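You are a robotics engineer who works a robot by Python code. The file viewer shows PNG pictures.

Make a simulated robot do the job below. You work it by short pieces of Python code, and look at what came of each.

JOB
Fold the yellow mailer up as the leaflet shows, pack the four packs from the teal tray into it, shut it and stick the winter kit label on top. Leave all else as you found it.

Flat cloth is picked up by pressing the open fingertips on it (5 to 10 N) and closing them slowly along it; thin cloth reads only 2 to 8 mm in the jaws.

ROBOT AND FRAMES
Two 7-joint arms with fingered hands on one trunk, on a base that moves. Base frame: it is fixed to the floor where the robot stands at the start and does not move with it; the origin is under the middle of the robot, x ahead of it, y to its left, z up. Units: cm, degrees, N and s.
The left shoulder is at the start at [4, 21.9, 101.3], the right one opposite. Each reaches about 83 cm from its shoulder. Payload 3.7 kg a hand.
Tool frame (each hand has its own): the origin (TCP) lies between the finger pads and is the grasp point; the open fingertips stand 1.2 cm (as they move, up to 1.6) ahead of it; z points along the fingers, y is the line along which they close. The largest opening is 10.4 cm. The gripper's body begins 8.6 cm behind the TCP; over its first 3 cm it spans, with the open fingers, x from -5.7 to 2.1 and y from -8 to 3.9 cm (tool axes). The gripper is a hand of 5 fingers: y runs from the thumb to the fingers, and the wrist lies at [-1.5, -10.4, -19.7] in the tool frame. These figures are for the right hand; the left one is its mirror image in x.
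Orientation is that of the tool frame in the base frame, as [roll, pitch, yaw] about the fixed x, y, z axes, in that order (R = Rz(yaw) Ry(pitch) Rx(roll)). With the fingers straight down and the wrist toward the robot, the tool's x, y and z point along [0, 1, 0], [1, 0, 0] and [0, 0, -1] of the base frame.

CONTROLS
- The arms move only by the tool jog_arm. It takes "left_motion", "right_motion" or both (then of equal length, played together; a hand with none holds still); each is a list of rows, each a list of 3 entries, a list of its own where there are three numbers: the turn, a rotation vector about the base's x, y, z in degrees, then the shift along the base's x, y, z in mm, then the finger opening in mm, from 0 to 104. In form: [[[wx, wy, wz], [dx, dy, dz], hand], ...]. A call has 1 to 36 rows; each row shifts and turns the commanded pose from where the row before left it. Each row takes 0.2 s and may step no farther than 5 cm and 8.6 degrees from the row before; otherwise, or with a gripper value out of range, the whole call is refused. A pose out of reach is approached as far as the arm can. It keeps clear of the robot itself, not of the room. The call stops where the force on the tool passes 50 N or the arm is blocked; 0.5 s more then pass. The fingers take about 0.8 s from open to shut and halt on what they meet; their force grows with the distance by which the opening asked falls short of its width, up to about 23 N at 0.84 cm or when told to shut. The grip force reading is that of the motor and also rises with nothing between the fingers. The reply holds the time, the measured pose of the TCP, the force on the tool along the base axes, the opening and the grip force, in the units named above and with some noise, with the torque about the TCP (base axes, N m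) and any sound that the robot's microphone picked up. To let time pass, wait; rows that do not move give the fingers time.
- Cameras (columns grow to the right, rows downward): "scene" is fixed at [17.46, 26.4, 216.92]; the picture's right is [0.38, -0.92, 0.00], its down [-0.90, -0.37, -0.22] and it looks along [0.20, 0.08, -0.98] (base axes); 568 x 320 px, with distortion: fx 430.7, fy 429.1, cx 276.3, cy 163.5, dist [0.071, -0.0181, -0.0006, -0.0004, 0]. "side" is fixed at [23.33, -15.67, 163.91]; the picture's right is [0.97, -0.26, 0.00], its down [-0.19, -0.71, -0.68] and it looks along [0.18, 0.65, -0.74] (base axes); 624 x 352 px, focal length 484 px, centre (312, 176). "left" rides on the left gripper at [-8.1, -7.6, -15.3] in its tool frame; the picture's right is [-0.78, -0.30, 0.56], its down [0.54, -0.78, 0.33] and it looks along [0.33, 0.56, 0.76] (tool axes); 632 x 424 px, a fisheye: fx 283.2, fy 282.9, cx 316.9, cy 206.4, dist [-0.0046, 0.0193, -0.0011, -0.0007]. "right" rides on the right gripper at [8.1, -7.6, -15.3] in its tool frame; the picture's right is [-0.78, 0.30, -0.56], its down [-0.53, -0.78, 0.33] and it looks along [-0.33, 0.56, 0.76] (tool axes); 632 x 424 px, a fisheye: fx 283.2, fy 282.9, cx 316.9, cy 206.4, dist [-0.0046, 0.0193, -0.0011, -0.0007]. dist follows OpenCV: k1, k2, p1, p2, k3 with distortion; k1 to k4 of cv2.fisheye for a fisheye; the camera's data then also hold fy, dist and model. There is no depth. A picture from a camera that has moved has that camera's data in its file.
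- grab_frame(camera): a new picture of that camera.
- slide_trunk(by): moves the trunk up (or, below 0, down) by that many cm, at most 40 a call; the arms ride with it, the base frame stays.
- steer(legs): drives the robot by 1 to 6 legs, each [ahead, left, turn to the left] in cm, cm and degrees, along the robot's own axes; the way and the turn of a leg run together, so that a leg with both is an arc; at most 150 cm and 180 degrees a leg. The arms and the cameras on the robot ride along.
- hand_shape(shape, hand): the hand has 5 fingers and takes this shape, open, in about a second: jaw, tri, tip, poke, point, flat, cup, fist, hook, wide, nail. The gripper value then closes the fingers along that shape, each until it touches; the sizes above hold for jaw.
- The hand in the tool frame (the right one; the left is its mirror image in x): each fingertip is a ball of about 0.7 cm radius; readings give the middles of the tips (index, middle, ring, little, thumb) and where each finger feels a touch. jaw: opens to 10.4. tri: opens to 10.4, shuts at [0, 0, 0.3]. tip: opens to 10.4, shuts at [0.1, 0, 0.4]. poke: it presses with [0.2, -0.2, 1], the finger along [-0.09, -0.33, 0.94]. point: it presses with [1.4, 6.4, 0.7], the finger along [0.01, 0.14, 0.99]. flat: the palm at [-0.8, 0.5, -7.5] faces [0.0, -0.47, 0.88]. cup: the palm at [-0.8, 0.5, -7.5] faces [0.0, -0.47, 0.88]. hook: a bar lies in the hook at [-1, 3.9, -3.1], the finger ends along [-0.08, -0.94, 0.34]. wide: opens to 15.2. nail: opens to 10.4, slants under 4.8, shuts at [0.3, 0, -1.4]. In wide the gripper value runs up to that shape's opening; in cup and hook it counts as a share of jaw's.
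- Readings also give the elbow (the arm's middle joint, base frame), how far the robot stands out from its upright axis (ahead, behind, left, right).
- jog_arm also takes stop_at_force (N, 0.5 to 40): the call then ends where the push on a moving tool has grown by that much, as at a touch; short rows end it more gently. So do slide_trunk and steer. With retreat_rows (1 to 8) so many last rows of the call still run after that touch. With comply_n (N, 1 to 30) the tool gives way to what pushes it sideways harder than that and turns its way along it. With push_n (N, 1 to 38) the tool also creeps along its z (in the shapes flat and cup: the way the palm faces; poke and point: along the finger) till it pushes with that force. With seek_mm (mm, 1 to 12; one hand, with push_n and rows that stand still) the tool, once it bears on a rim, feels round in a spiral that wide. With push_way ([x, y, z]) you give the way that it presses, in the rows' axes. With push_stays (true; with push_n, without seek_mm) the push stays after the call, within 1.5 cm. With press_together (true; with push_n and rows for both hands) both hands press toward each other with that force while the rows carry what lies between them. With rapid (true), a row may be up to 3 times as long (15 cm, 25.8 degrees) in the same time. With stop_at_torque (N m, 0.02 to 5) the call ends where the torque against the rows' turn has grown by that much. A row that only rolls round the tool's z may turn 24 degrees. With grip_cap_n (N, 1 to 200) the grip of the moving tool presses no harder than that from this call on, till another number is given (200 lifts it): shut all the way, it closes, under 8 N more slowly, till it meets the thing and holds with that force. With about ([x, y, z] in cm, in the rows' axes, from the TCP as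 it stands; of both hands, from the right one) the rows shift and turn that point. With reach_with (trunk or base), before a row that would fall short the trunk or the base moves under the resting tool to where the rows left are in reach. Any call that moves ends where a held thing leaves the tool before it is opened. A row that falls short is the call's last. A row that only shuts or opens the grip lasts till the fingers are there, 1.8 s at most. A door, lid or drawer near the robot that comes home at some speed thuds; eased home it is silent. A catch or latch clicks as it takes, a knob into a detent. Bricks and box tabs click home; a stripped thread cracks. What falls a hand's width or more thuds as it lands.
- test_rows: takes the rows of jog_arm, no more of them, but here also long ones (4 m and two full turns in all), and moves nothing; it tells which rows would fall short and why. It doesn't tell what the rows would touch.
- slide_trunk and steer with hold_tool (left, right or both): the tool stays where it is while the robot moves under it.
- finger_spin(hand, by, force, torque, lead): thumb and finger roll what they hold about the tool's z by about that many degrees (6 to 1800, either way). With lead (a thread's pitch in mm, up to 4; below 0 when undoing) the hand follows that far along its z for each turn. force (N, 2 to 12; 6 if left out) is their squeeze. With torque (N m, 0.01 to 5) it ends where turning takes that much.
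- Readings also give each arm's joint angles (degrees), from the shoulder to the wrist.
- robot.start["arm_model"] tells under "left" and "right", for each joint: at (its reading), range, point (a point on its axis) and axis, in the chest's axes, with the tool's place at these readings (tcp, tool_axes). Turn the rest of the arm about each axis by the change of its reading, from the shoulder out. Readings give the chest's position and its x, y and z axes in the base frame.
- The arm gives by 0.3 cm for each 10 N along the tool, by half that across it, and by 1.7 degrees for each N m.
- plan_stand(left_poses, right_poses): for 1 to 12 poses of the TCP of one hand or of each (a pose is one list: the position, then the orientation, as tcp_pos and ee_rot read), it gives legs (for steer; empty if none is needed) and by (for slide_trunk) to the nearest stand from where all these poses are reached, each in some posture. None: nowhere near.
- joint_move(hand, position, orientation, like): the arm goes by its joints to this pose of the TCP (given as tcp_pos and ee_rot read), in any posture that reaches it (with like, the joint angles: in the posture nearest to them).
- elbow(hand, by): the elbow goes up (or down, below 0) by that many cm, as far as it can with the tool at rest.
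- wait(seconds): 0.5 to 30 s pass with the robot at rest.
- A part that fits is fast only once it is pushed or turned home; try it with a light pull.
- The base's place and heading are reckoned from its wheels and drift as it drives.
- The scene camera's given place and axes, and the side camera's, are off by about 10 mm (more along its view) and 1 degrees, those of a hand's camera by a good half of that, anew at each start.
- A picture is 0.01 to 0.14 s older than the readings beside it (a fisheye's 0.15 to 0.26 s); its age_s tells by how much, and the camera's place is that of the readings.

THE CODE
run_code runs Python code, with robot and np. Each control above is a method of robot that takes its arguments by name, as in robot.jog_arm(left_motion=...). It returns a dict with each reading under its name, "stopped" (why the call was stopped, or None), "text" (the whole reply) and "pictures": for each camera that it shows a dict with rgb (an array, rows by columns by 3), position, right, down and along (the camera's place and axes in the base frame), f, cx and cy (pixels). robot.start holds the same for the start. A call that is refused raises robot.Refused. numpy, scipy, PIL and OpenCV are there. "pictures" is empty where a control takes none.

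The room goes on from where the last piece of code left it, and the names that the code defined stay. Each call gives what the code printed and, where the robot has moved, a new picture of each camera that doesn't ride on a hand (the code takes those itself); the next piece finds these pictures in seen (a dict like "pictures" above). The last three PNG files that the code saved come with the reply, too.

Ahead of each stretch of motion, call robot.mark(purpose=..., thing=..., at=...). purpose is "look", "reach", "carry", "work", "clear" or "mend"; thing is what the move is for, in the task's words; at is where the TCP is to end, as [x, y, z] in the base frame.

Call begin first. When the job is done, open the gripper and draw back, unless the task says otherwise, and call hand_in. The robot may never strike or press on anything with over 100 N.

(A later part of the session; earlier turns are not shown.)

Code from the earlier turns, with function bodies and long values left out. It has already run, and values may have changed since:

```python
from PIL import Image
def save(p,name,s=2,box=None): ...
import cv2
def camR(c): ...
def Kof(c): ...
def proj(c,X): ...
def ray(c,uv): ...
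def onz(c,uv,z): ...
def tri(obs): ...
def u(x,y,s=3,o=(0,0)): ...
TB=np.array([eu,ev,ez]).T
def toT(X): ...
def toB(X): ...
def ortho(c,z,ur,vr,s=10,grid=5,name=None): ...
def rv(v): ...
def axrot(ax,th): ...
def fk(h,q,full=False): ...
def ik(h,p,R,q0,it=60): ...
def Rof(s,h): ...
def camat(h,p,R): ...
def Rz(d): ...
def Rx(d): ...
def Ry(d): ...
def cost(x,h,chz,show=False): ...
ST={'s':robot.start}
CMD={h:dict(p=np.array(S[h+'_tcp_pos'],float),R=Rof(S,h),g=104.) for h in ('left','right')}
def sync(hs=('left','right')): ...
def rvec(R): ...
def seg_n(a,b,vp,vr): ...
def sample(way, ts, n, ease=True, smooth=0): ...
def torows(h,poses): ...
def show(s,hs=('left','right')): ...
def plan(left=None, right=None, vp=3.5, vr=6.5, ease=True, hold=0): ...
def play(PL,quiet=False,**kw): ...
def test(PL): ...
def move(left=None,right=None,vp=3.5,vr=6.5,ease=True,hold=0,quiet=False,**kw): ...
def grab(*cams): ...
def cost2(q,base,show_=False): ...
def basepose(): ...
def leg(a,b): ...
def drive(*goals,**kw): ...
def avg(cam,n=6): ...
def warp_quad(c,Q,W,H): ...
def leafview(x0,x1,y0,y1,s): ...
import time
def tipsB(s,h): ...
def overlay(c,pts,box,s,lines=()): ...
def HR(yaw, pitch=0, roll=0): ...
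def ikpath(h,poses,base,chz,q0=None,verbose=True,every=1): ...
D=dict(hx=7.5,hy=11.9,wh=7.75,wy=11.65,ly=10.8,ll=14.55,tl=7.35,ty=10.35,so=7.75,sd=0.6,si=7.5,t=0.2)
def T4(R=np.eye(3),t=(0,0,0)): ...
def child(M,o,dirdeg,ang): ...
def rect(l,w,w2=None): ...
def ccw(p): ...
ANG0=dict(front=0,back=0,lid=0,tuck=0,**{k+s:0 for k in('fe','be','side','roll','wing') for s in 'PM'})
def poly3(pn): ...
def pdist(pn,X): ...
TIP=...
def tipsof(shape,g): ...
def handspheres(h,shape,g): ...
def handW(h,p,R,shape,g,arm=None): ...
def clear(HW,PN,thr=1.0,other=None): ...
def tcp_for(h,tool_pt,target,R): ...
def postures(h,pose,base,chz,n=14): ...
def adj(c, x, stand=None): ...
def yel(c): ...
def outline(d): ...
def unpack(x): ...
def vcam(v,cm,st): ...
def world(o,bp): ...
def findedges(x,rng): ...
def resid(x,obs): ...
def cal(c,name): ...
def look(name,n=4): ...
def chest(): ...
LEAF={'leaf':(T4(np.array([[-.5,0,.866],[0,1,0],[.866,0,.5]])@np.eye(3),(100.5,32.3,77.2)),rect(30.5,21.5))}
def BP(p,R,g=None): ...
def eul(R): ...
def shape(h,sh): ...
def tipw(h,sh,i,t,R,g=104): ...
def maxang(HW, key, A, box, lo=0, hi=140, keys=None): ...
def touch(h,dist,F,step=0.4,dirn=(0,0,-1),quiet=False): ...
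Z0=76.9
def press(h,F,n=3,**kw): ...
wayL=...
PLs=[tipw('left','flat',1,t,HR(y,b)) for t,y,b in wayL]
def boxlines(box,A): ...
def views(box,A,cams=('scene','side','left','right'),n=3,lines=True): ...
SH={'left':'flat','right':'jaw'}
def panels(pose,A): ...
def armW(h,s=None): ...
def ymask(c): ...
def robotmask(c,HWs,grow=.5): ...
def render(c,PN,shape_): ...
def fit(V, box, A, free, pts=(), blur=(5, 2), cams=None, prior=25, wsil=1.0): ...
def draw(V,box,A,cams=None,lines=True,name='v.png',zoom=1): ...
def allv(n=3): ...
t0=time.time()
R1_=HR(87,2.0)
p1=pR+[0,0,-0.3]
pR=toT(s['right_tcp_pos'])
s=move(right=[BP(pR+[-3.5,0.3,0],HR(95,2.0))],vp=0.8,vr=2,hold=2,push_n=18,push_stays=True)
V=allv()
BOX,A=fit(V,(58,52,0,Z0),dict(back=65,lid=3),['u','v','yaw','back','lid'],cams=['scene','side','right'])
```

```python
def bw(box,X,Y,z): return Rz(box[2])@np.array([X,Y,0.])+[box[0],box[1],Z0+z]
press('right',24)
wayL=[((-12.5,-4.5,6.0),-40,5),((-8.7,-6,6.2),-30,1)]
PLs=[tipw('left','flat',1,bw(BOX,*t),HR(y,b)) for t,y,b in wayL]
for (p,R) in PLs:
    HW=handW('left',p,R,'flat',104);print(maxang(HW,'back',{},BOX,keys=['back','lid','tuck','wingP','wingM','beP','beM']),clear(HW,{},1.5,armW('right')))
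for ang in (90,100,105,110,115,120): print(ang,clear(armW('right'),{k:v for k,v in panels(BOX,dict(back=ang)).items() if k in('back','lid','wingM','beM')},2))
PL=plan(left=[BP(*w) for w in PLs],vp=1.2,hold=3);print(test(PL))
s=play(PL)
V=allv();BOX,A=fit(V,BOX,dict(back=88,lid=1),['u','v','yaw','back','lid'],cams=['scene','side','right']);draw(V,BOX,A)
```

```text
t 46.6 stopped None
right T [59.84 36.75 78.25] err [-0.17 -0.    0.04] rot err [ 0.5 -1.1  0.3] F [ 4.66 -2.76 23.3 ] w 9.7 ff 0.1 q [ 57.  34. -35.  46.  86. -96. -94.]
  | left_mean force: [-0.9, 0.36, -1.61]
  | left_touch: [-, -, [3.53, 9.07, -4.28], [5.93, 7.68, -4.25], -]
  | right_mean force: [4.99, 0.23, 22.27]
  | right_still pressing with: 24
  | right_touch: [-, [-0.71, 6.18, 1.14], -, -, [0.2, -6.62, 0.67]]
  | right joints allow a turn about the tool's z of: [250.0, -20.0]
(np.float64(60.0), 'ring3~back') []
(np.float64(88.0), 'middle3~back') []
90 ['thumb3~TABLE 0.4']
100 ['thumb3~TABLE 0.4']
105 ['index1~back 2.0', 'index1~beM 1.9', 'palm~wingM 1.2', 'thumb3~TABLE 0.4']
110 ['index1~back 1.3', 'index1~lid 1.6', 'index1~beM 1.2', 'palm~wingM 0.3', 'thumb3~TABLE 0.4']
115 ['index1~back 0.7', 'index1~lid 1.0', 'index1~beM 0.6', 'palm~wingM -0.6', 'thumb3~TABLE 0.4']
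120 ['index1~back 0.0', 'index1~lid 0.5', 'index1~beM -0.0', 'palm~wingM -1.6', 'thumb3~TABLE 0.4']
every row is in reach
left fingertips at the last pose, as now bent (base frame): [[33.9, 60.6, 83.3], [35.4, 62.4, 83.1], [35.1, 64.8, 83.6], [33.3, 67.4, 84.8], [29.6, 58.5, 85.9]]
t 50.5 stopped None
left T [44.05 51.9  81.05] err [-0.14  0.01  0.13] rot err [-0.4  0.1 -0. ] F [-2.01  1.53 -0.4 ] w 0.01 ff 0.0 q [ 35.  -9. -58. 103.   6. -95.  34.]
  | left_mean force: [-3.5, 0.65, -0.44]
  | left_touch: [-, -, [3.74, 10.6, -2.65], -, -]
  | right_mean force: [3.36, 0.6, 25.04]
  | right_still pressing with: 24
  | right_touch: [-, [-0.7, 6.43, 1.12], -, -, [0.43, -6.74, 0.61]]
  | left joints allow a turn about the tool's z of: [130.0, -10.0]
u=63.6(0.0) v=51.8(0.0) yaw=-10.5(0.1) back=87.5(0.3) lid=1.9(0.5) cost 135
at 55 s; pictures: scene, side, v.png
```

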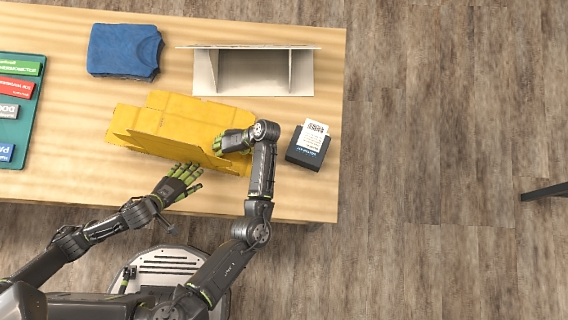

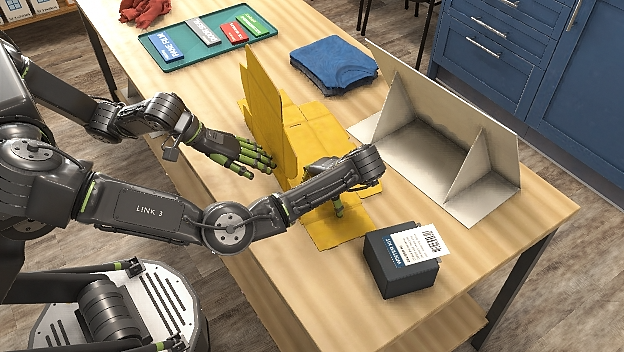

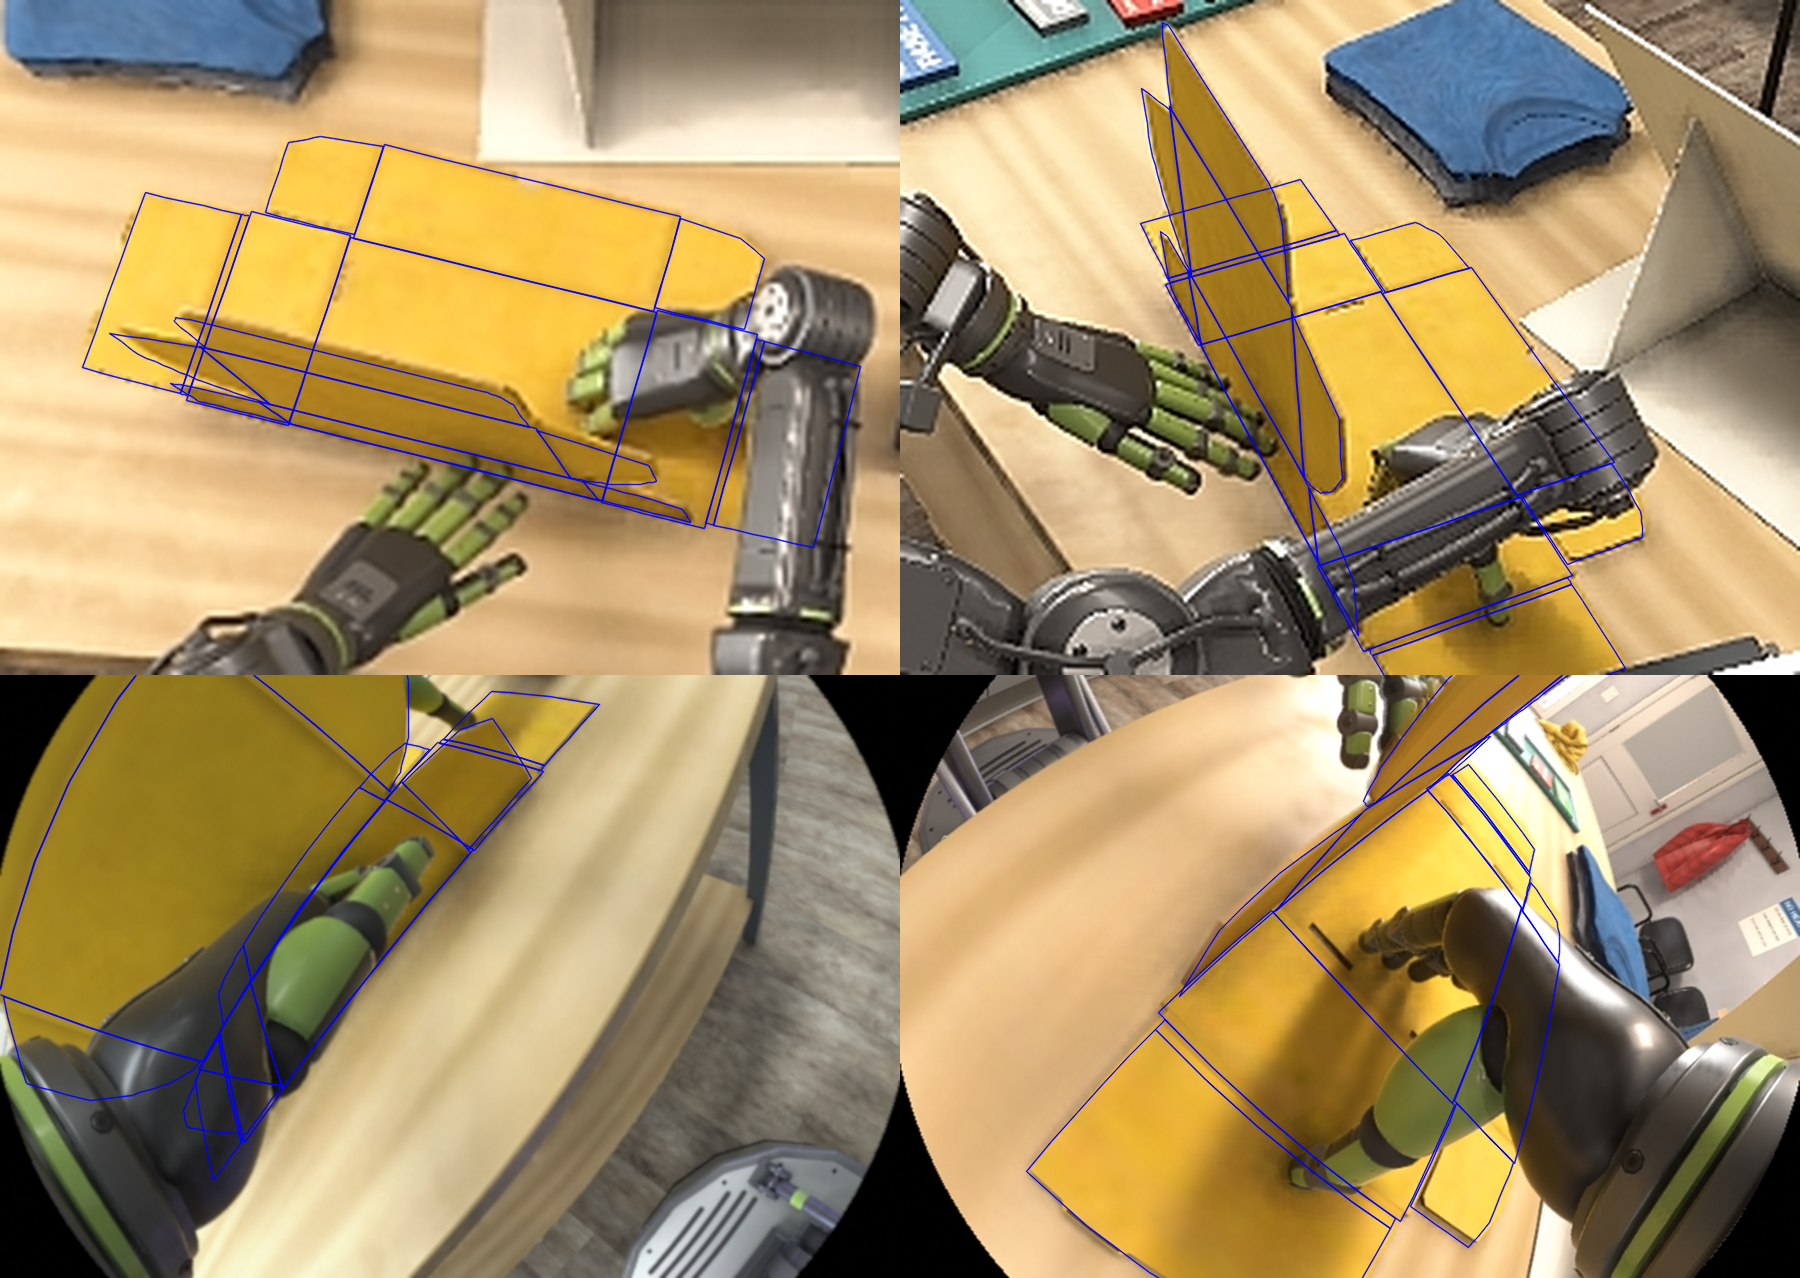

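```python
w1=tipw('left','flat',1,bw(BOX,-6.15,-6,6.3),HR(-27,0));print(maxang(handW('left',*w1,'flat',104),'back',{},BOX,keys=['back','lid']))
s=move(left=[BP(*w1)],vp=0.9,hold=3)
V1=allv(2);fit(V1,BOX,dict(back=110,lid=1),['u','v','yaw','back','lid'],cams=['scene','side','right'])
w2=tipw('left','flat',1,bw(BOX,-11,-5.5,6.3),HR(-30,0))
s=move(left=[BP(*w2)],vp=1.6,hold=2)
V=allv();BOX,A=fit(V,BOX,dict(back=85,lid=0),['u','v','yaw','back','lid'],cams=['scene','side','right']);draw(V,BOX,A)
```

```text
(np.float64(111.0), 'middle3~back')
t 58.6 stopped None
left T [46.22 50.81 81.35] err [-0.31 -0.1   0.14] rot err [-0.3  0.1 -0.2] F [-2.97  0.28  0.9 ] w 9.59 ff 0.1 q [ 41. -10. -60.  96.  10. -93.  39.]
  | left_mean force: [-3.63, -0.18, 0.21]
  | left_touch: [-, [1.5, 11.47, -1.94], -, -, -]
  | right_mean force: [2.76, 0.42, 23.51]
  | right_still pressing with: 24
  | right_touch: [-, [-0.7, 6.19, 1.27], -, -, [0.46, -6.8, 0.57]]
  | left joints allow a turn about the tool's z of: [120.0, -10.0]
u=63.6(0.0) v=51.8(0.0) yaw=-10.7(0.1) back=109.2(0.3) lid=5.2(0.5) cost 147
t 65.4 stopped None
left T [42.03 52.8  81.25] err [-0.04  0.01  0.04] rot err [-0.2 -0.2  0.1] F [-0.07 -1.14 -0.5 ] w 9.59 ff 0.1 q [ 46.  -2. -69. 107.  18. -95.  50.]
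  | left_mean force: [0.01, -0.1, -0.33]
  | right_mean force: [3.05, -1.09, 24.97]
  | right_still pressing with: 24
  | right_touch: [-, [-0.74, 6.18, 1.2], -, -, [0.43, -6.73, 0.61]]
  | left joints allow a turn about the tool's z of: [150.0, -30.0]
u=63.6(0.0) v=51.7(0.0) yaw=-10.5(0.1) back=81.9(0.4) lid=2.0(0.6) cost 148
at 70 s; pictures: scene, side, v.png
```

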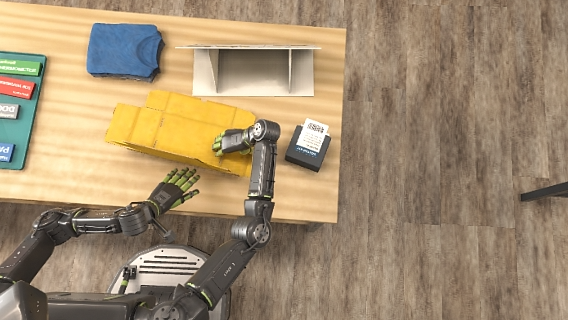

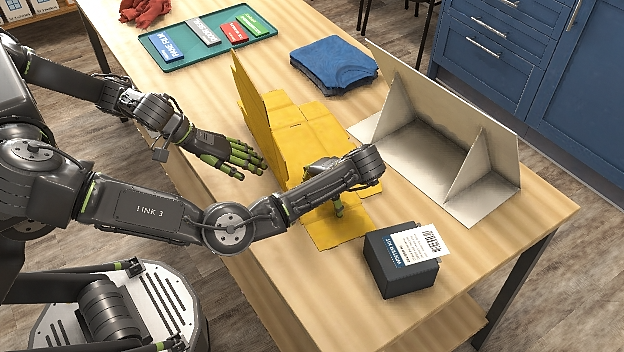

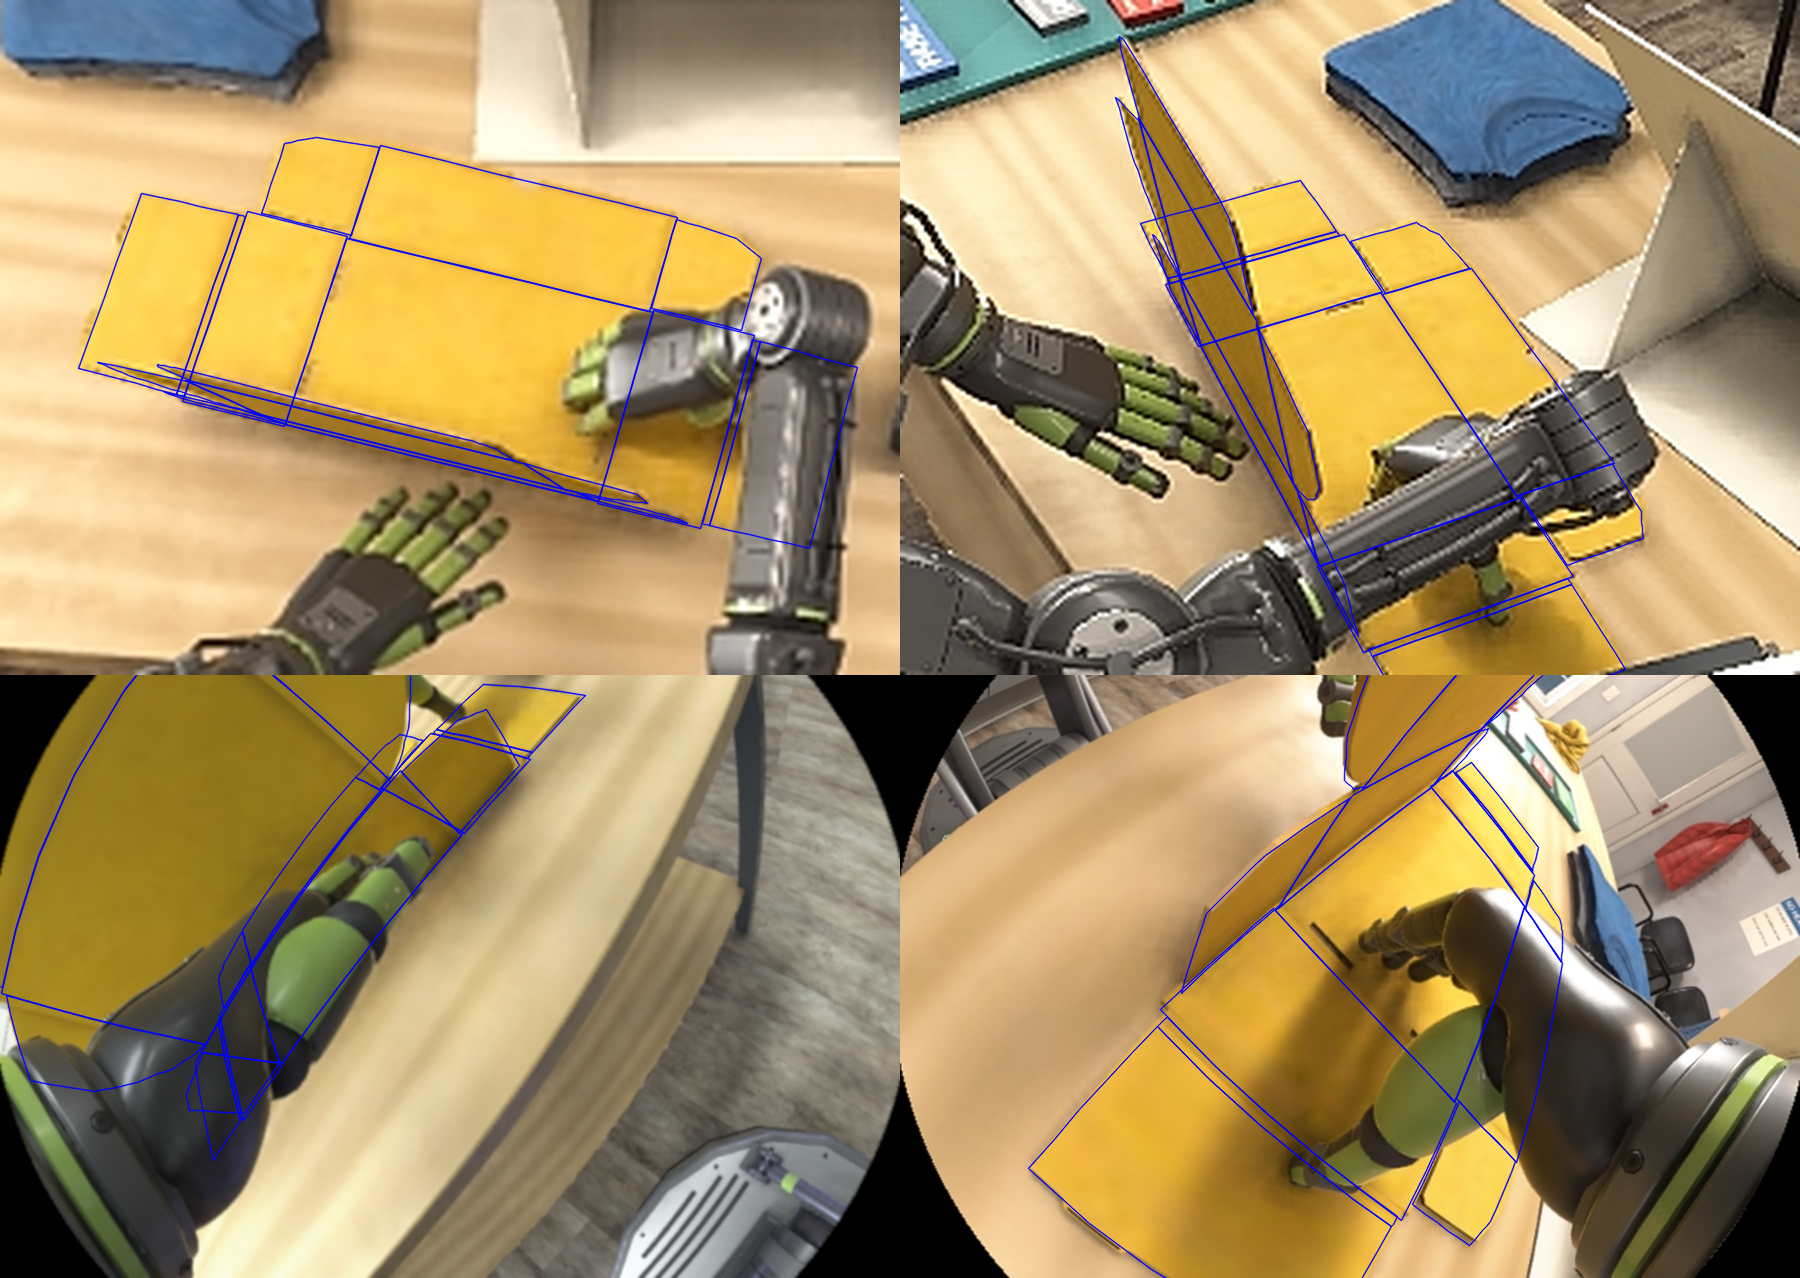

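```python
def retool(h,pt,Rn):
    c=CMD[h];q=np.array(pt,float)*([-1,1,1] if h=='left' else 1);return toT(c['p']+c['R']@q)-Rn@q,Rn
w=retool('right',[-.8,6,1.1],HR(95,2.7,8));PL=plan(right=[BP(*w)],vr=3,hold=1);print(test(PL))
s=play(PL,push_n=24,push_stays=True);CMD['right']['p']=np.array(s['right_tcp_pos'])
w1=tipw('left','flat',1,bw(BOX,-5.15,-6,6.2),HR(-26,0));print(maxang(handW('left',*w1,'flat',104),'back',{},BOX,keys=['back','lid']))
s=move(left=[BP(*w1)],vp=1.3,hold=2)
V1=allv(1);fit(V1,BOX,dict(back=117,lid=4),['u','v','yaw','back','lid'],cams=['scene','side','right'])
s=move(left=[BP(*w2)],vp=2,hold=1)
V=allv();BOX,A=fit(V,BOX,dict(back=89,lid=0),['u','v','yaw','back','lid','tuck'],cams=['scene','side','right']);draw(V,BOX,A)
```

```text
every row is in reach
right fingertips at the last pose, as now bent (base frame): [[41.6, 59.1, 76.9], [43.1, 59.9, 76.6], [44.7, 60.6, 76.7], [46.4, 61.0, 78.4], [46.9, 48.5, 76.5]]
t 73.6 stopped None
right T [60.16 36.79 78.35] err [0.2  0.04 0.07] rot err [ 0.4 -1.1  0.5] F [ 1.48 -0.61 25.4 ] w 9.42 ff 0.0 q [  67.   27.  -39.   25.   83. -102.  -99.]
  | right_still pressing with: 24
  | right_touch: [-, [-1.55, 6.12, 1.03], -, -, [-0.44, -6.6, 0.7]]
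  | right joints allow a turn about the tool's z of: [170.0, 0.0]
(np.float64(119.0), 'middle3~back')
t 76.0 stopped None
left T [47.2  50.45 81.16] err [-0.21 -0.03  0.05] rot err [ 0.1 -0.2 -0.2] F [-6.34  1.54  0.7 ] w 9.59 ff 0.0 q [ 60.  -3. -78.  93.  28. -85.  60.]
  | left_mean force: [-5.03, 0.2, 1.08]
  | left_touch: [-, [1.44, 11.15, -1.61], -, -, -]
  | right_mean force: [1.96, -0.98, 24.85]
  | right_still pressing with: 24
  | right_touch: [-, [-1.52, 6.23, 1.11], -, -, [-0.48, -6.63, 0.7]]
  | left joints allow a turn about the tool's z of: [120.0, -40.0]
u=63.7(0.0) v=51.9(0.0) yaw=-11.1(0.1) back=115.3(0.3) lid=3.3(0.5) cost 211
t 80.8 stopped None
left T [41.88 52.78 81.39] err [-0.19 -0.02  0.18] rot err [-0.4  0.2  0.4] F [ 0.28 -0.41  0.2 ] w 9.59 ff 0.0 q [ 60.   2. -82. 107.  29. -89.  65.]
  | right_still pressing with: 24
  | right_touch: [-, [-1.51, 6.24, 1.13], -, -, [-0.53, -6.6, 0.71]]
  | left joints allow a turn about the tool's z of: [150.0, -80.0]
u=63.6(0.0) v=51.8(0.0) yaw=-10.6(0.1) back=90.0(0.4) lid=3.8(1.0) tuck=-6.0(2.7) cost 144
at 85 s; pictures: scene, side, v.png
```

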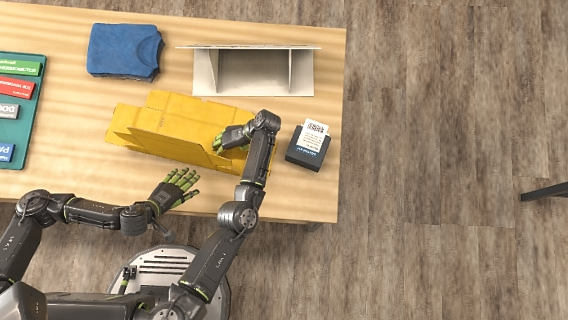

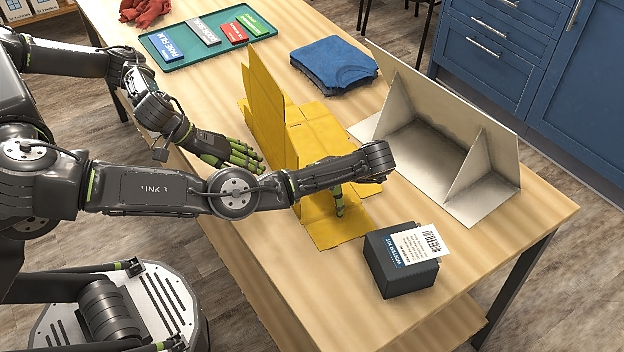

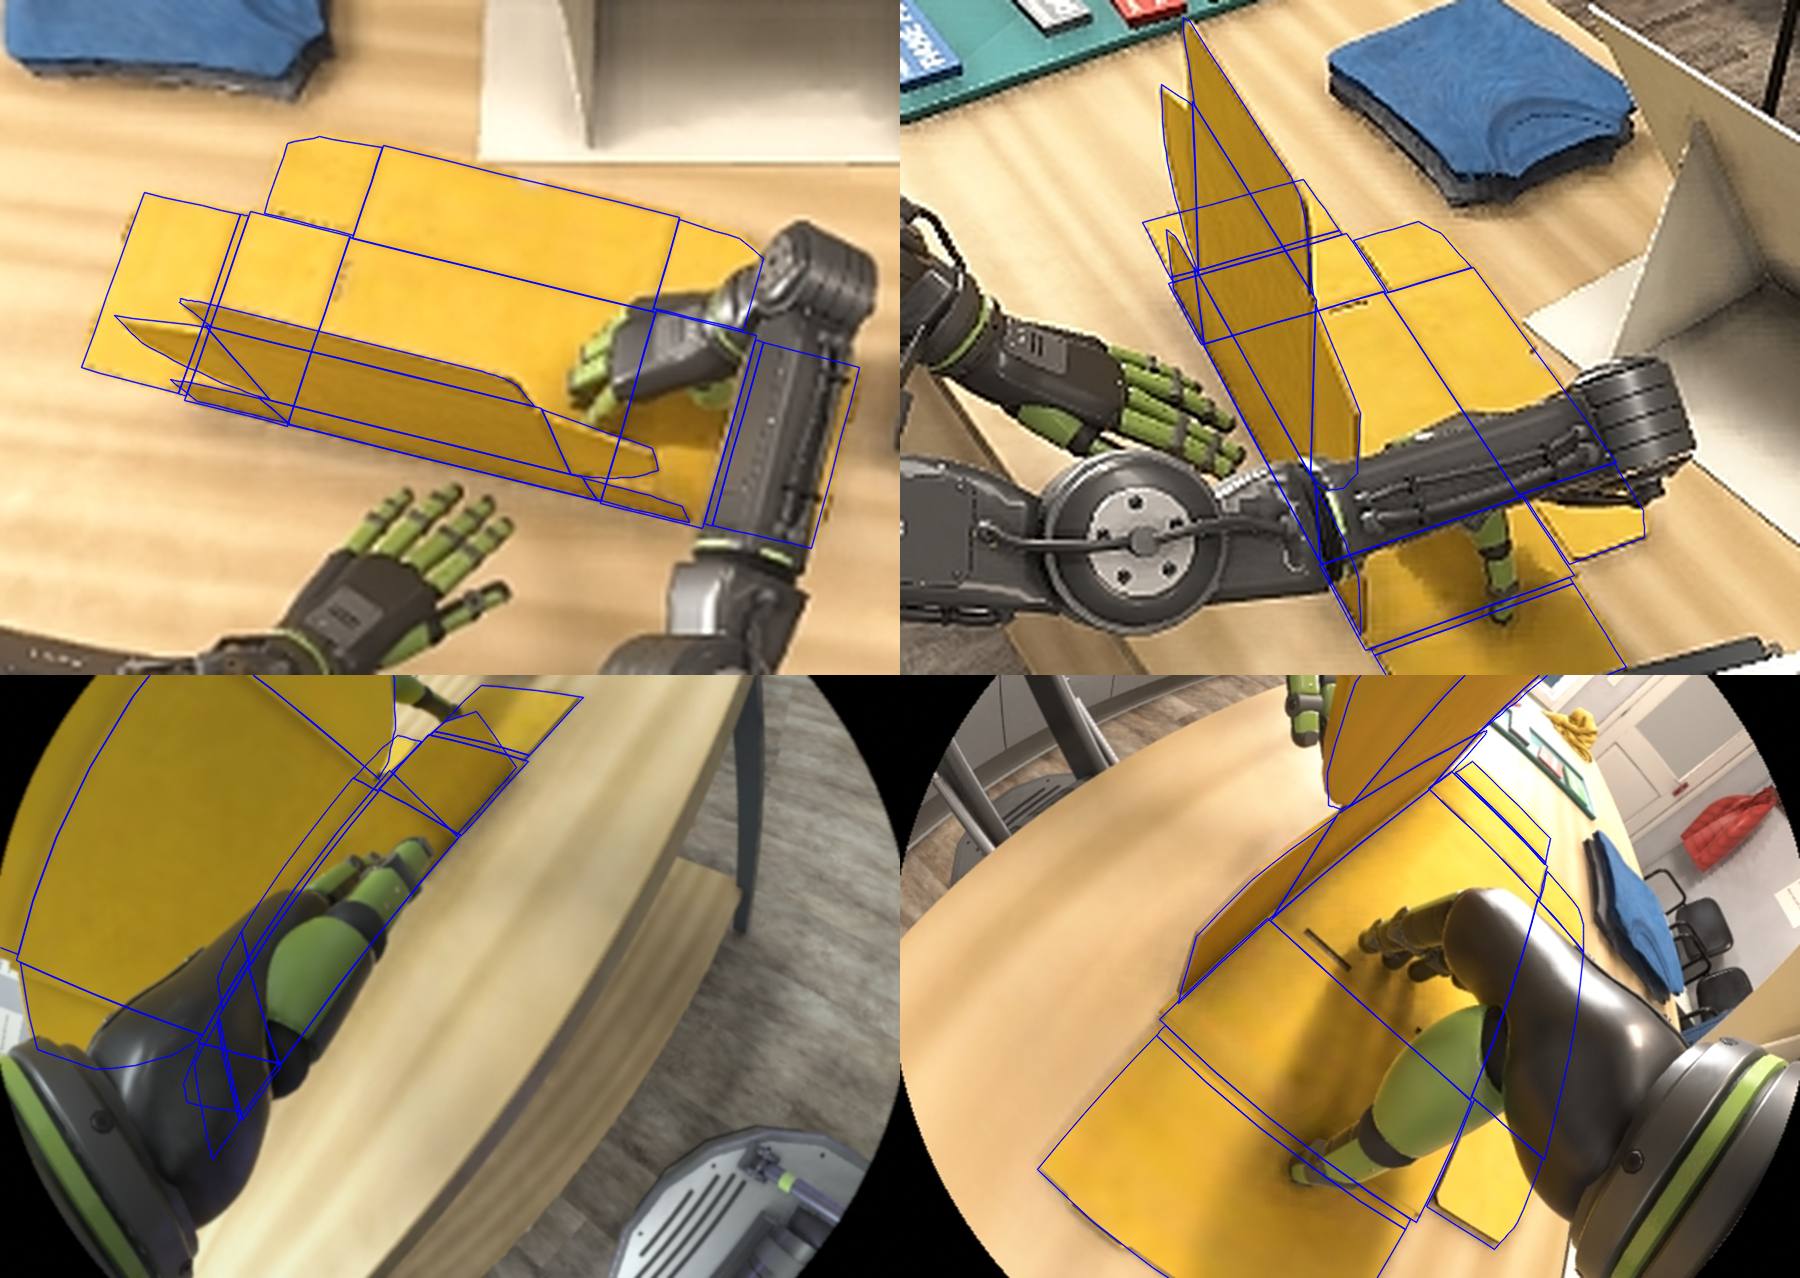

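```python
A.update(tuck=0,lid=2,back=90.5);BASE,CHZ=chest()
def boxT(box): return T4(Rz(box[2]),(box[0],box[1],Z0))
def toppinch(box,Y,roll,depth=3.3,flip=0,pitch=0):
    M=panels(box,A)['tuck'][0];p=M[:3,:3]@[D['tl']-depth,-Y,0]+M[:3,3]
    return p,HR(box[2]+flip,pitch,roll)
track=[BOX[:3],(58,55,-5),(52,59,15),(49,62,50),(48.5,64,90),(47,64,125),(45.5,64,155),(44.8,64,180)]
for roll,Y in ((0,0),(-20,4),(-30,6),(20,-4)):
    print('roll',roll,'Y',Y);ps=[toppinch((*t,Z0),Y,roll) for t in track]
    o=ikpath('right',[(np.array([55,32,105.]),HR(60)),ps[0]]+ps,BASE,CHZ,ST['s']['right_joint angles'],False)
    for k in (2,4,6,8,9): print('  ',o[k][0].round(),np.round(o[k][1],1),o[k][2][3].round())
```

```text
roll 0 Y 0
   [100.  36. -78. 104.  66. -97.  74.] [0. 0.] [ 35.  28. 115.]
   [ 96.  41. -67. 126.  75. -97.  68.] [0. 0.] [ 34.  26. 114.]
   [ 77.  34. -45.  98. 101. -96. -25.] [0. 0.] [ 36.  28. 106.]
   [ 110.   12. -102.   54.  145. -108. -106.] [0.  0.1] [ 39.  40. 120.]
   [ 118.   -3. -128.   45.  161. -114. -138.] [0.3 1.3] [ 37.  48. 124.]
roll -20 Y 4
   [ 116.   18. -101.   90.   74.  -99.   72.] [0. 0.] [ 37.  37. 123.]
   [118.  23. -90. 122.  78. -98.  75.] [0. 0.] [ 36.  34. 124.]
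   [ 73.  42. -41. 123.  91. -88. -20.] [0. 0.] [ 33.  25. 105.]
   [  95.   33.  -75.   78.  133. -100. -104.] [0. 0.] [ 37.  29. 113.]
   [ 108.   17. -100.   57.  147. -111. -137.] [0.  0.1] [ 38.  37. 119.]
roll -30 Y 6
   [ 120.    7. -110.   81.   80.  -99.   68.] [0. 0.] [ 37.  43. 125.]
   [126.  12. -98. 117.  82. -99.  77.] [0. 0.] [ 35.  40. 128.]
   [ 76.  48. -45. 134.  86. -80. -17.] [0. 0.] [ 31.  22. 106.]
   [  85.   39.  -61.   86.  129.  -98. -106.] [0. 0.] [ 35.  26. 109.]
   [ 104.   25.  -94.   62.  146. -109. -141.] [0.  0.1] [ 38.  33. 117.]
roll 20 Y -4
   [ 72.  46. -43. 112.  61. -95.  68.] [0. 0.] [ 32.  23. 104.]
   [ 68.  49. -35. 125.  78. -93.  57.] [0. 0.] [ 30.  22. 103.]
   [ 89.  28. -64.  67. 119. -99. -34.] [0. 0.] [ 38.  32. 111.]
   [ 115.   -7. -130.   37.  163. -114. -108.] [1.8 7. ] [ 38.  50. 122.]
   [ 121.  -17. -138.   42.  163. -114. -131.] [2.1 8.8] [ 35.  55. 124.]
at 85 s; pictures: none, as the robot has not moved
```

```python
OBS=dict(LEAF);OBS['leaf']=(T4(np.array([[-.5,0,.866],[0,1,0],[.866,0,.5]]),(100.5,32.3,77.2)),rect(30.5,21.5))
OBS['standbase']=(T4(Rz(3.3),(81.6,32.1,77.2)),rect(18,21));OBS['printer']=(T4(Rz(-17),(57,13.2,84)),rect(13,6.2));OBS['label']=(T4(Rz(-17),(61,13,84.4)),rect(11,4))
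OBS['sweater']=(T4(Rz(0),(84,77,82)),rect(21,13));OBS['tray']=(T4(Rz(0),(50.3,117.5,78.5)),rect(41,13))
def check(PL,boxes,As,thr=1.0,skip=(),every=1,shapes=None,arm=True):
    n=len(next(iter(PL.values())));shapes={**SH,**(shapes or {})};arms={}
    for h in PL:
        ps=[(toT(p),TB.T@R) for p,R,g in PL[h]]
        arms[h]=ikpath(h,ps,BASE,CHZ,ST['s'][h+'_joint angles'],False) if arm else None
    for i in range(0,n,every):
        bx=boxes[i] if isinstance(boxes,list) else boxes;Ai=As[i] if isinstance(As,list) else As
        PN={k:v for k,v in {**panels(bx,Ai),**OBS}.items() if k not in skip};HW={}
        for h in('left','right'):
            if h in PL: p,R,g=PL[h][i];HW[h]=handW(h,toT(p),TB.T@R,shapes[h],g,arms[h][i][2] if arm else None)
            else: HW[h]=armW(h)
        for h in PL:
            o=clear(HW[h],PN,thr,HW['left' if h=='right' else 'right'])
            if arm and (arms[h][i][1][0]>.4 or arms[h][i][1][1]>2): o.append('IK %s'%arms[h][i][0].round())
            if o: print(i,h,o)
    return arms
ROLL,PY=-25,5
pg,Rg=toppinch(BOX,PY,ROLL,3.6)
wR=[(np.array([60,33,84.]),HR(92,2,4),104),(np.array([58,27,94.]),HR(80),104),(np.array([53,31,109.]),HR(50,0,-8),100),(pg-Rg[:,2]*9+[-1,-8,0],HR(10,0,-20),80),(pg-Rg[:,2]*5,Rg,70),(pg,Rg,60)]
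park=tipw('left','flat',1,[28,90,80],HR(-60,22))
wL=[tipw('left','flat',1,[47,56,83.5],HR(-38,4)),tipw('left','flat',1,[41,66,83.5],HR(-48,10)),tipw('left','flat',1,[33,80,82],HR(-56,17)),park,park,park]
PL=plan(left=[BP(*w) for w in wL],right=[BP(*w) for w in wR]);print(len(PL['right']));check(PL,BOX,A,1.5);print(test(PL))
rot=[toppinch((*t,Z0),PY,ROLL,3.6) for t in track[1:]]
PL2=plan(left=[BP(*w) for w in wL+[park]*len(rot)],right=[BP(*w) for w in wR+rot]);print(len(PL2['right']),test(PL2))
```

```text
24
0 right ['middle3~base 1.2', 'thumb3~topM 1.3', 'thumb3~innerM 1.0', 'thumb3~TABLE 1.2']
6 left ['IK [  70.   53. -107.  143.   16.  -51.   63.]']
7 left ['IK [  66.   64. -107.  143.   14.  -38.   56.]']
8 left ['IK [  60.   75. -106.  143.   12.  -27.   49.]']
9 left ['IK [  55.   84. -105.  143.    8.  -17.   46.]']
left hand would fall short: row 7, 8, 9, 10, 11, 12, 13, 14, 15 (row 7: joint 4 at its end (1 is at the shoulder); short by 2.2 cm and 2.0 degrees; another posture of the arm reaches the last pose; with reach_with the robot looks for a place from which the rows are in reach)
left fingertips at the last pose, as now bent (base frame): [[-5.0, 93.4, 80.1], [-2.9, 94.3, 79.5], [-2.1, 96.7, 80.1], [-2.5, 99.9, 80.5], [-10.3, 94.2, 80.8]]
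right fingertips at the last pose, as now bent (base frame): [[41.2, 74.6, 101.8], [41.5, 73.1, 102.4], [41.7, 71.7, 103.5], [41.6, 71.1, 105.8], [29.5, 72.5, 102.2]]
54 left hand would fall short: row 4, 5, 6, 7, 8, 9, 10, 11 (row 4: joint 4 at its end (1 is at the shoulder); short by 5.8 cm and 5.0 degrees; another posture of the arm reaches the last pose; with reach_with the robot looks for a place from which the rows are in reach)
left fingertips at the last pose, as now bent (base frame): [[-5.0, 93.4, 80.1], [-2.9, 94.3, 79.5], [-2.0, 96.6, 80.1], [-2.4, 99.9, 80.5], [-10.3, 94.1, 80.8]]
right fingertips at the last pose, as now bent (base frame): [[23.8, 70.0, 101.7], [23.2, 71.5, 102.3], [22.8, 72.8, 103.4], [22.8, 73.3, 105.8], [34.8, 74.2, 102.2]]
at 88 s; pictures: scene, side
```

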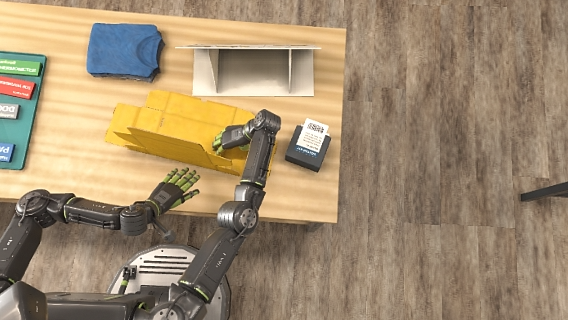

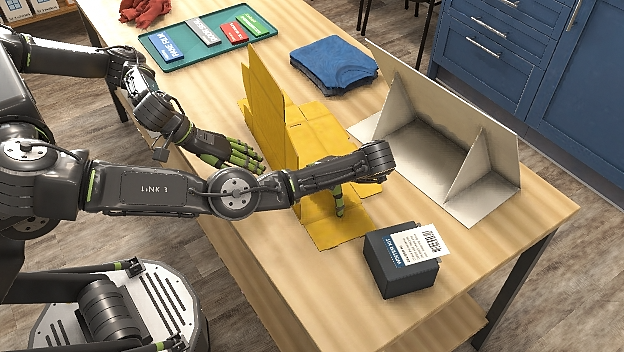

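```python
park=tipw('left','flat',1,[30,92,80],HR(-62,22))
wL=[tipw('left','flat',1,[49,58,83.5],HR(-40,5)),tipw('left','flat',1,[47,70,83.5],HR(-50,13)),tipw('left','flat',1,[41,85,83],HR(-58,19)),park,park]
PL=plan(left=[BP(*w) for w in wL],right=[BP(*w) for w in wR[:-1]]);check(PL,BOX,A,1.0);t_=test(PL);print(t_)
if t_.startswith('every'):
    robot.mark(purpose='reach',thing='yellow mailer (top flap, to turn it round)',at=toB(pg).tolist())
    s=play(PL);V=allv();BOX,A=fit(V,BOX,A,['u','v','yaw','back','lid'],cams=['scene','side']);draw(V,BOX,A)
```

```text
0 right ['thumb3~innerM 0.9']
every row is in reach
left fingertips at the last pose, as now bent (base frame): [[-3.8, 96.0, 80.1], [-1.6, 96.8, 79.5], [-0.7, 99.1, 80.1], [-1.0, 102.4, 80.6], [-9.0, 96.9, 80.8]]
right fingertips at the last pose, as now bent (base frame): [[40.9, 76.7, 106.3], [41.2, 75.2, 106.9], [41.4, 73.8, 108.0], [41.3, 73.3, 110.3], [29.3, 74.6, 106.7]]
t 96.1 stopped None
left T [24.68 99.81 74.31] err [-0.12  0.22  0.15] rot err [-0.2  0.3  0.2] F [-0.54 -0.03 -0.4 ] w 9.59 ff 0.1 q [  76.  109. -129.  117.  163.  -38. -128.]
right T [ 57.77  60.18 106.63] err [-0.53  0.11 -1.45] rot err [-0.1  0.1  0.3] F [-0.82  0.7   0.2 ] w 7.01 ff 0.1 q [ 112.   10.  -91.   81.   68. -110.   65.]
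  | left joints allow a turn about the tool's z of: [160.0, -90.0]
  | right joints allow a turn about the tool's z of: [60.0, -120.0]
u=63.7(0.1) v=51.6(0.1) yaw=-10.3(0.2) back=92.2(1.0) lid=-1.4(1.5) cost 61
at 96 s; pictures: scene, side, v.png
```

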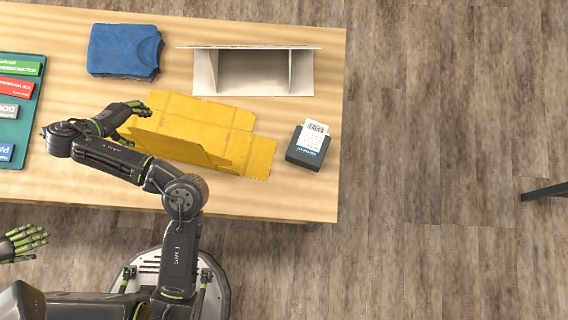

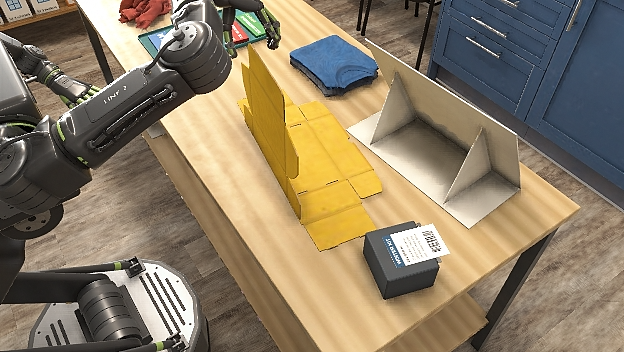

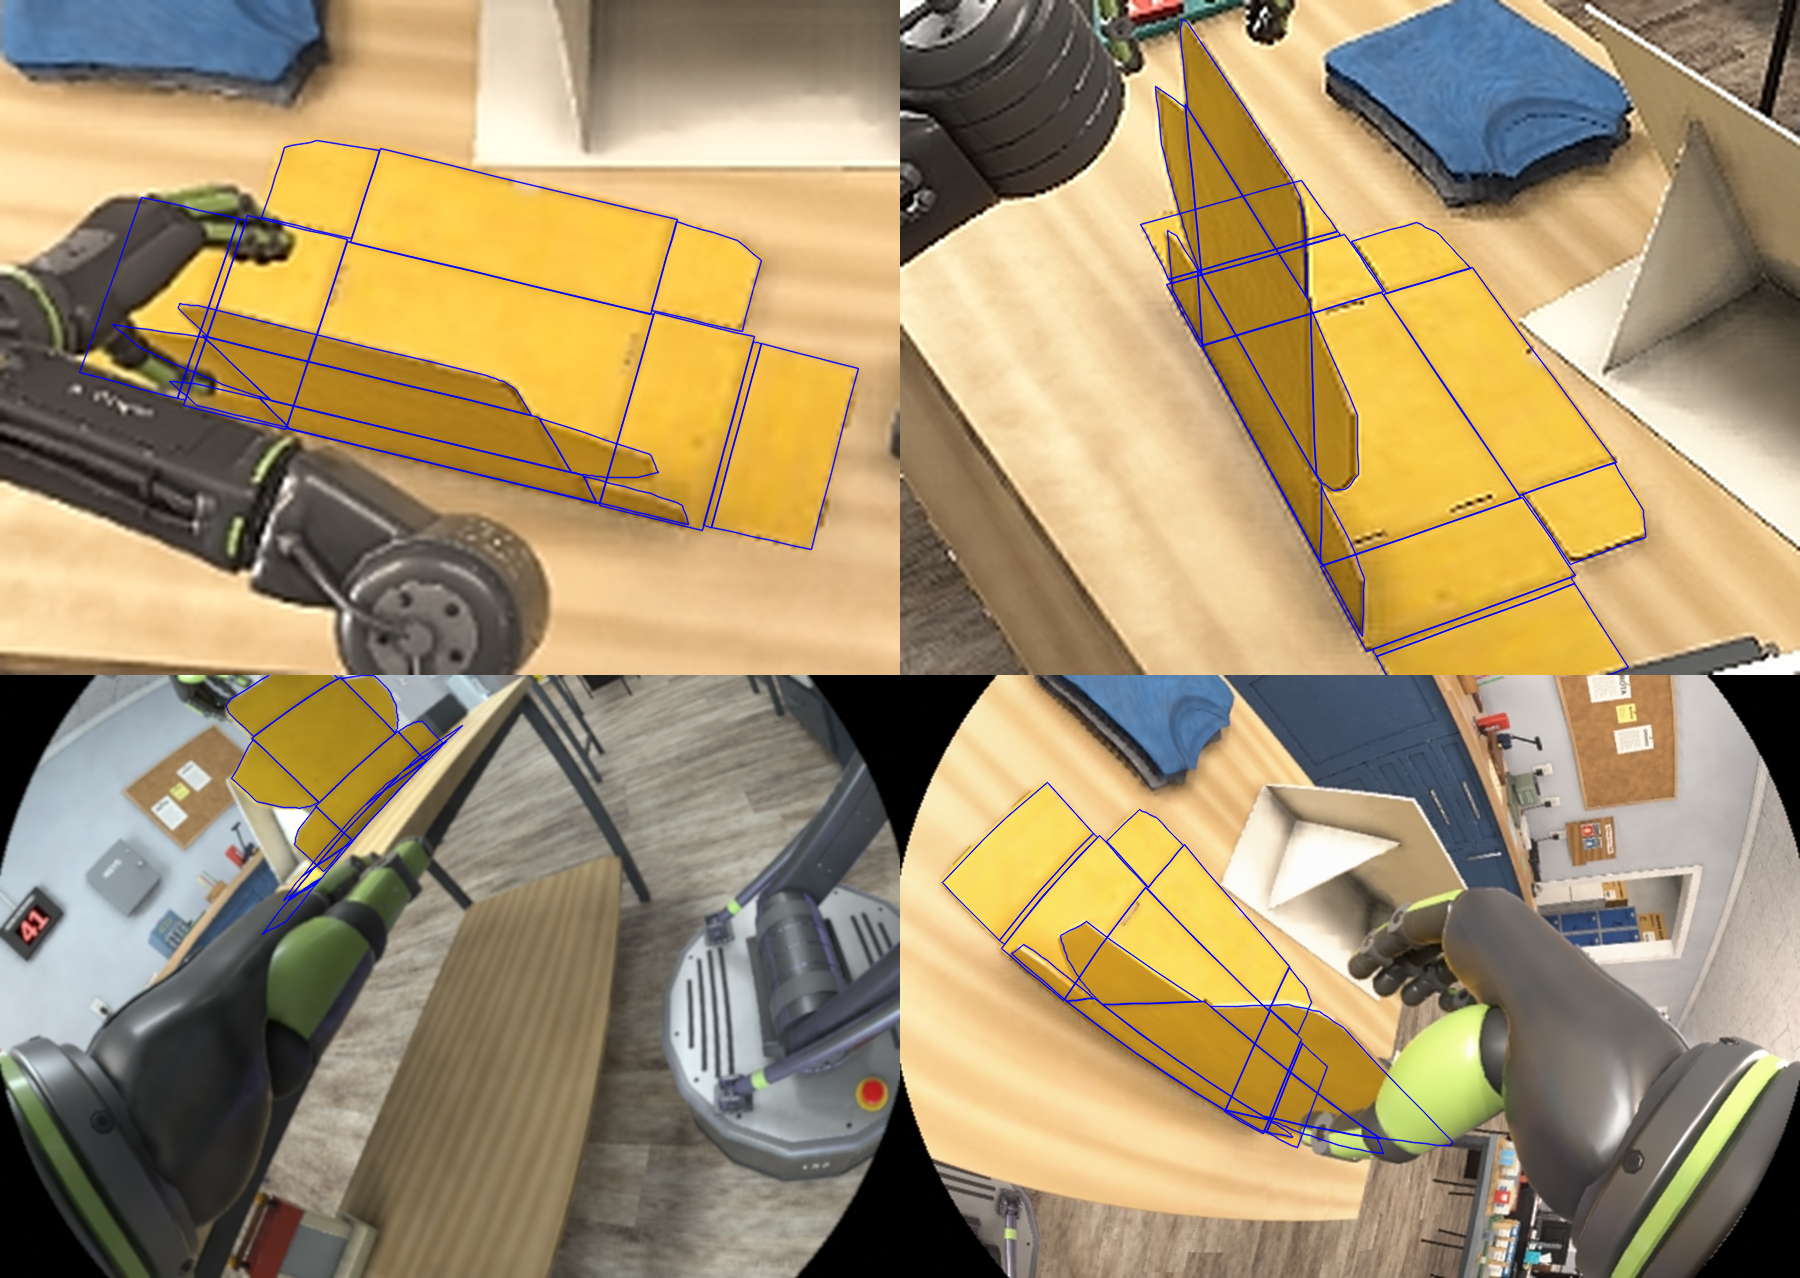

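```python
def resync(*hs):
    # in free air the measured position is the commanded one
    for h in hs: CMD[h]['p']=np.array(ST['s'][h+'_tcp_pos'],float)
resync('left','right');print(toT(ST['s']['left_elbow']))
BOX,A=fit(V,BOX,A,['u','v','yaw','back','lid'],cams=['scene','side','right','left'])
pg,Rg=toppinch(BOX,PY,ROLL,3.6);print(pg)
s=move(right=[BP(pg,Rg,25)],vp=1.5)
s=move(right=[(None,None,0)],hold=1);print(s['right_fingertips'])
V=allv();fit(V,BOX,A,['u','v','yaw','back','lid','tuck'],cams=['scene','side','right','left']);draw(V,BOX,A)
track=[BOX[:3],(58,55,-5),(52,59,15),(49,62,50),(48.5,64,90),(47,64,125),(45.5,64,155),(44.8,64,180)]
rot=[toppinch((*t,Z0),PY,ROLL,3.6) for t in track[1:]]
PLrot=plan(right=[BP(*w) for w in rot],vp=2,vr=5.5);print(len(PLrot['right']),test(PLrot))
```

```text
[ -1.22 118.72 110.94]
u=63.7(0.0) v=51.7(0.1) yaw=-10.1(0.1) back=94.3(0.8) lid=-4.1(1.1) cost 138
[ 57.7   57.83 103.55]
t 97.2 stopped None
right T [ 57.67  57.69 103.63] err [-0.03 -0.14  0.08] rot err [-0.1  0.1 -0.2] F [ 0.07  0.82 -0.3 ] w 2.96 ff 6.2 q [ 114.   14. -100.   88.   72. -103.   69.]
  | right joints allow a turn about the tool's z of: [70.0, -130.0]
t 99.5 stopped None
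right T [ 57.71  57.57 103.73] err [ 0.01 -0.26  0.18] rot err [-0.1  0.2 -0.2] F [-0.1 -0.6 -0.1] w 0.0 ff 23.2 q [ 114.   15.  -99.   88.   72. -103.   69.]
  | left_mean force: [-0.06, 0.02, 0.05]
  | right_mean force: [-0.02, 0.02, 0.24]
  | right_touch: [[0.76, 0.03, 0.41], [-1.04, -0.18, 0.32], [-2.62, -0.31, -0.01], [-4.2, -0.42, -1.3], [0.13, -0.27, 0.29]]
  | right joints allow a turn about the tool's z of: [70.0, -130.0]
[[0.71, 0.43, 0.4], [-1.03, 0.32, 0.36], [-2.7, 0.23, 0.08], [-4.37, 0.19, -1.2], [0.15, -0.75, 0.22]]
u=63.4(0.0) v=51.0(0.1) yaw=-16.6(0.1) back=91.3(1.4) lid=0.4(2.6) tuck=-3.3(3.5) cost 139
39 every row is in reach
right fingertips at the last pose, as now bent (base frame): [[29.7, 71.9, 103.1], [29.3, 73.3, 103.8], [28.9, 74.7, 104.9], [28.6, 75.6, 106.6], [30.7, 72.7, 103.4]]
at 100 s; pictures: scene, side, v.png
```

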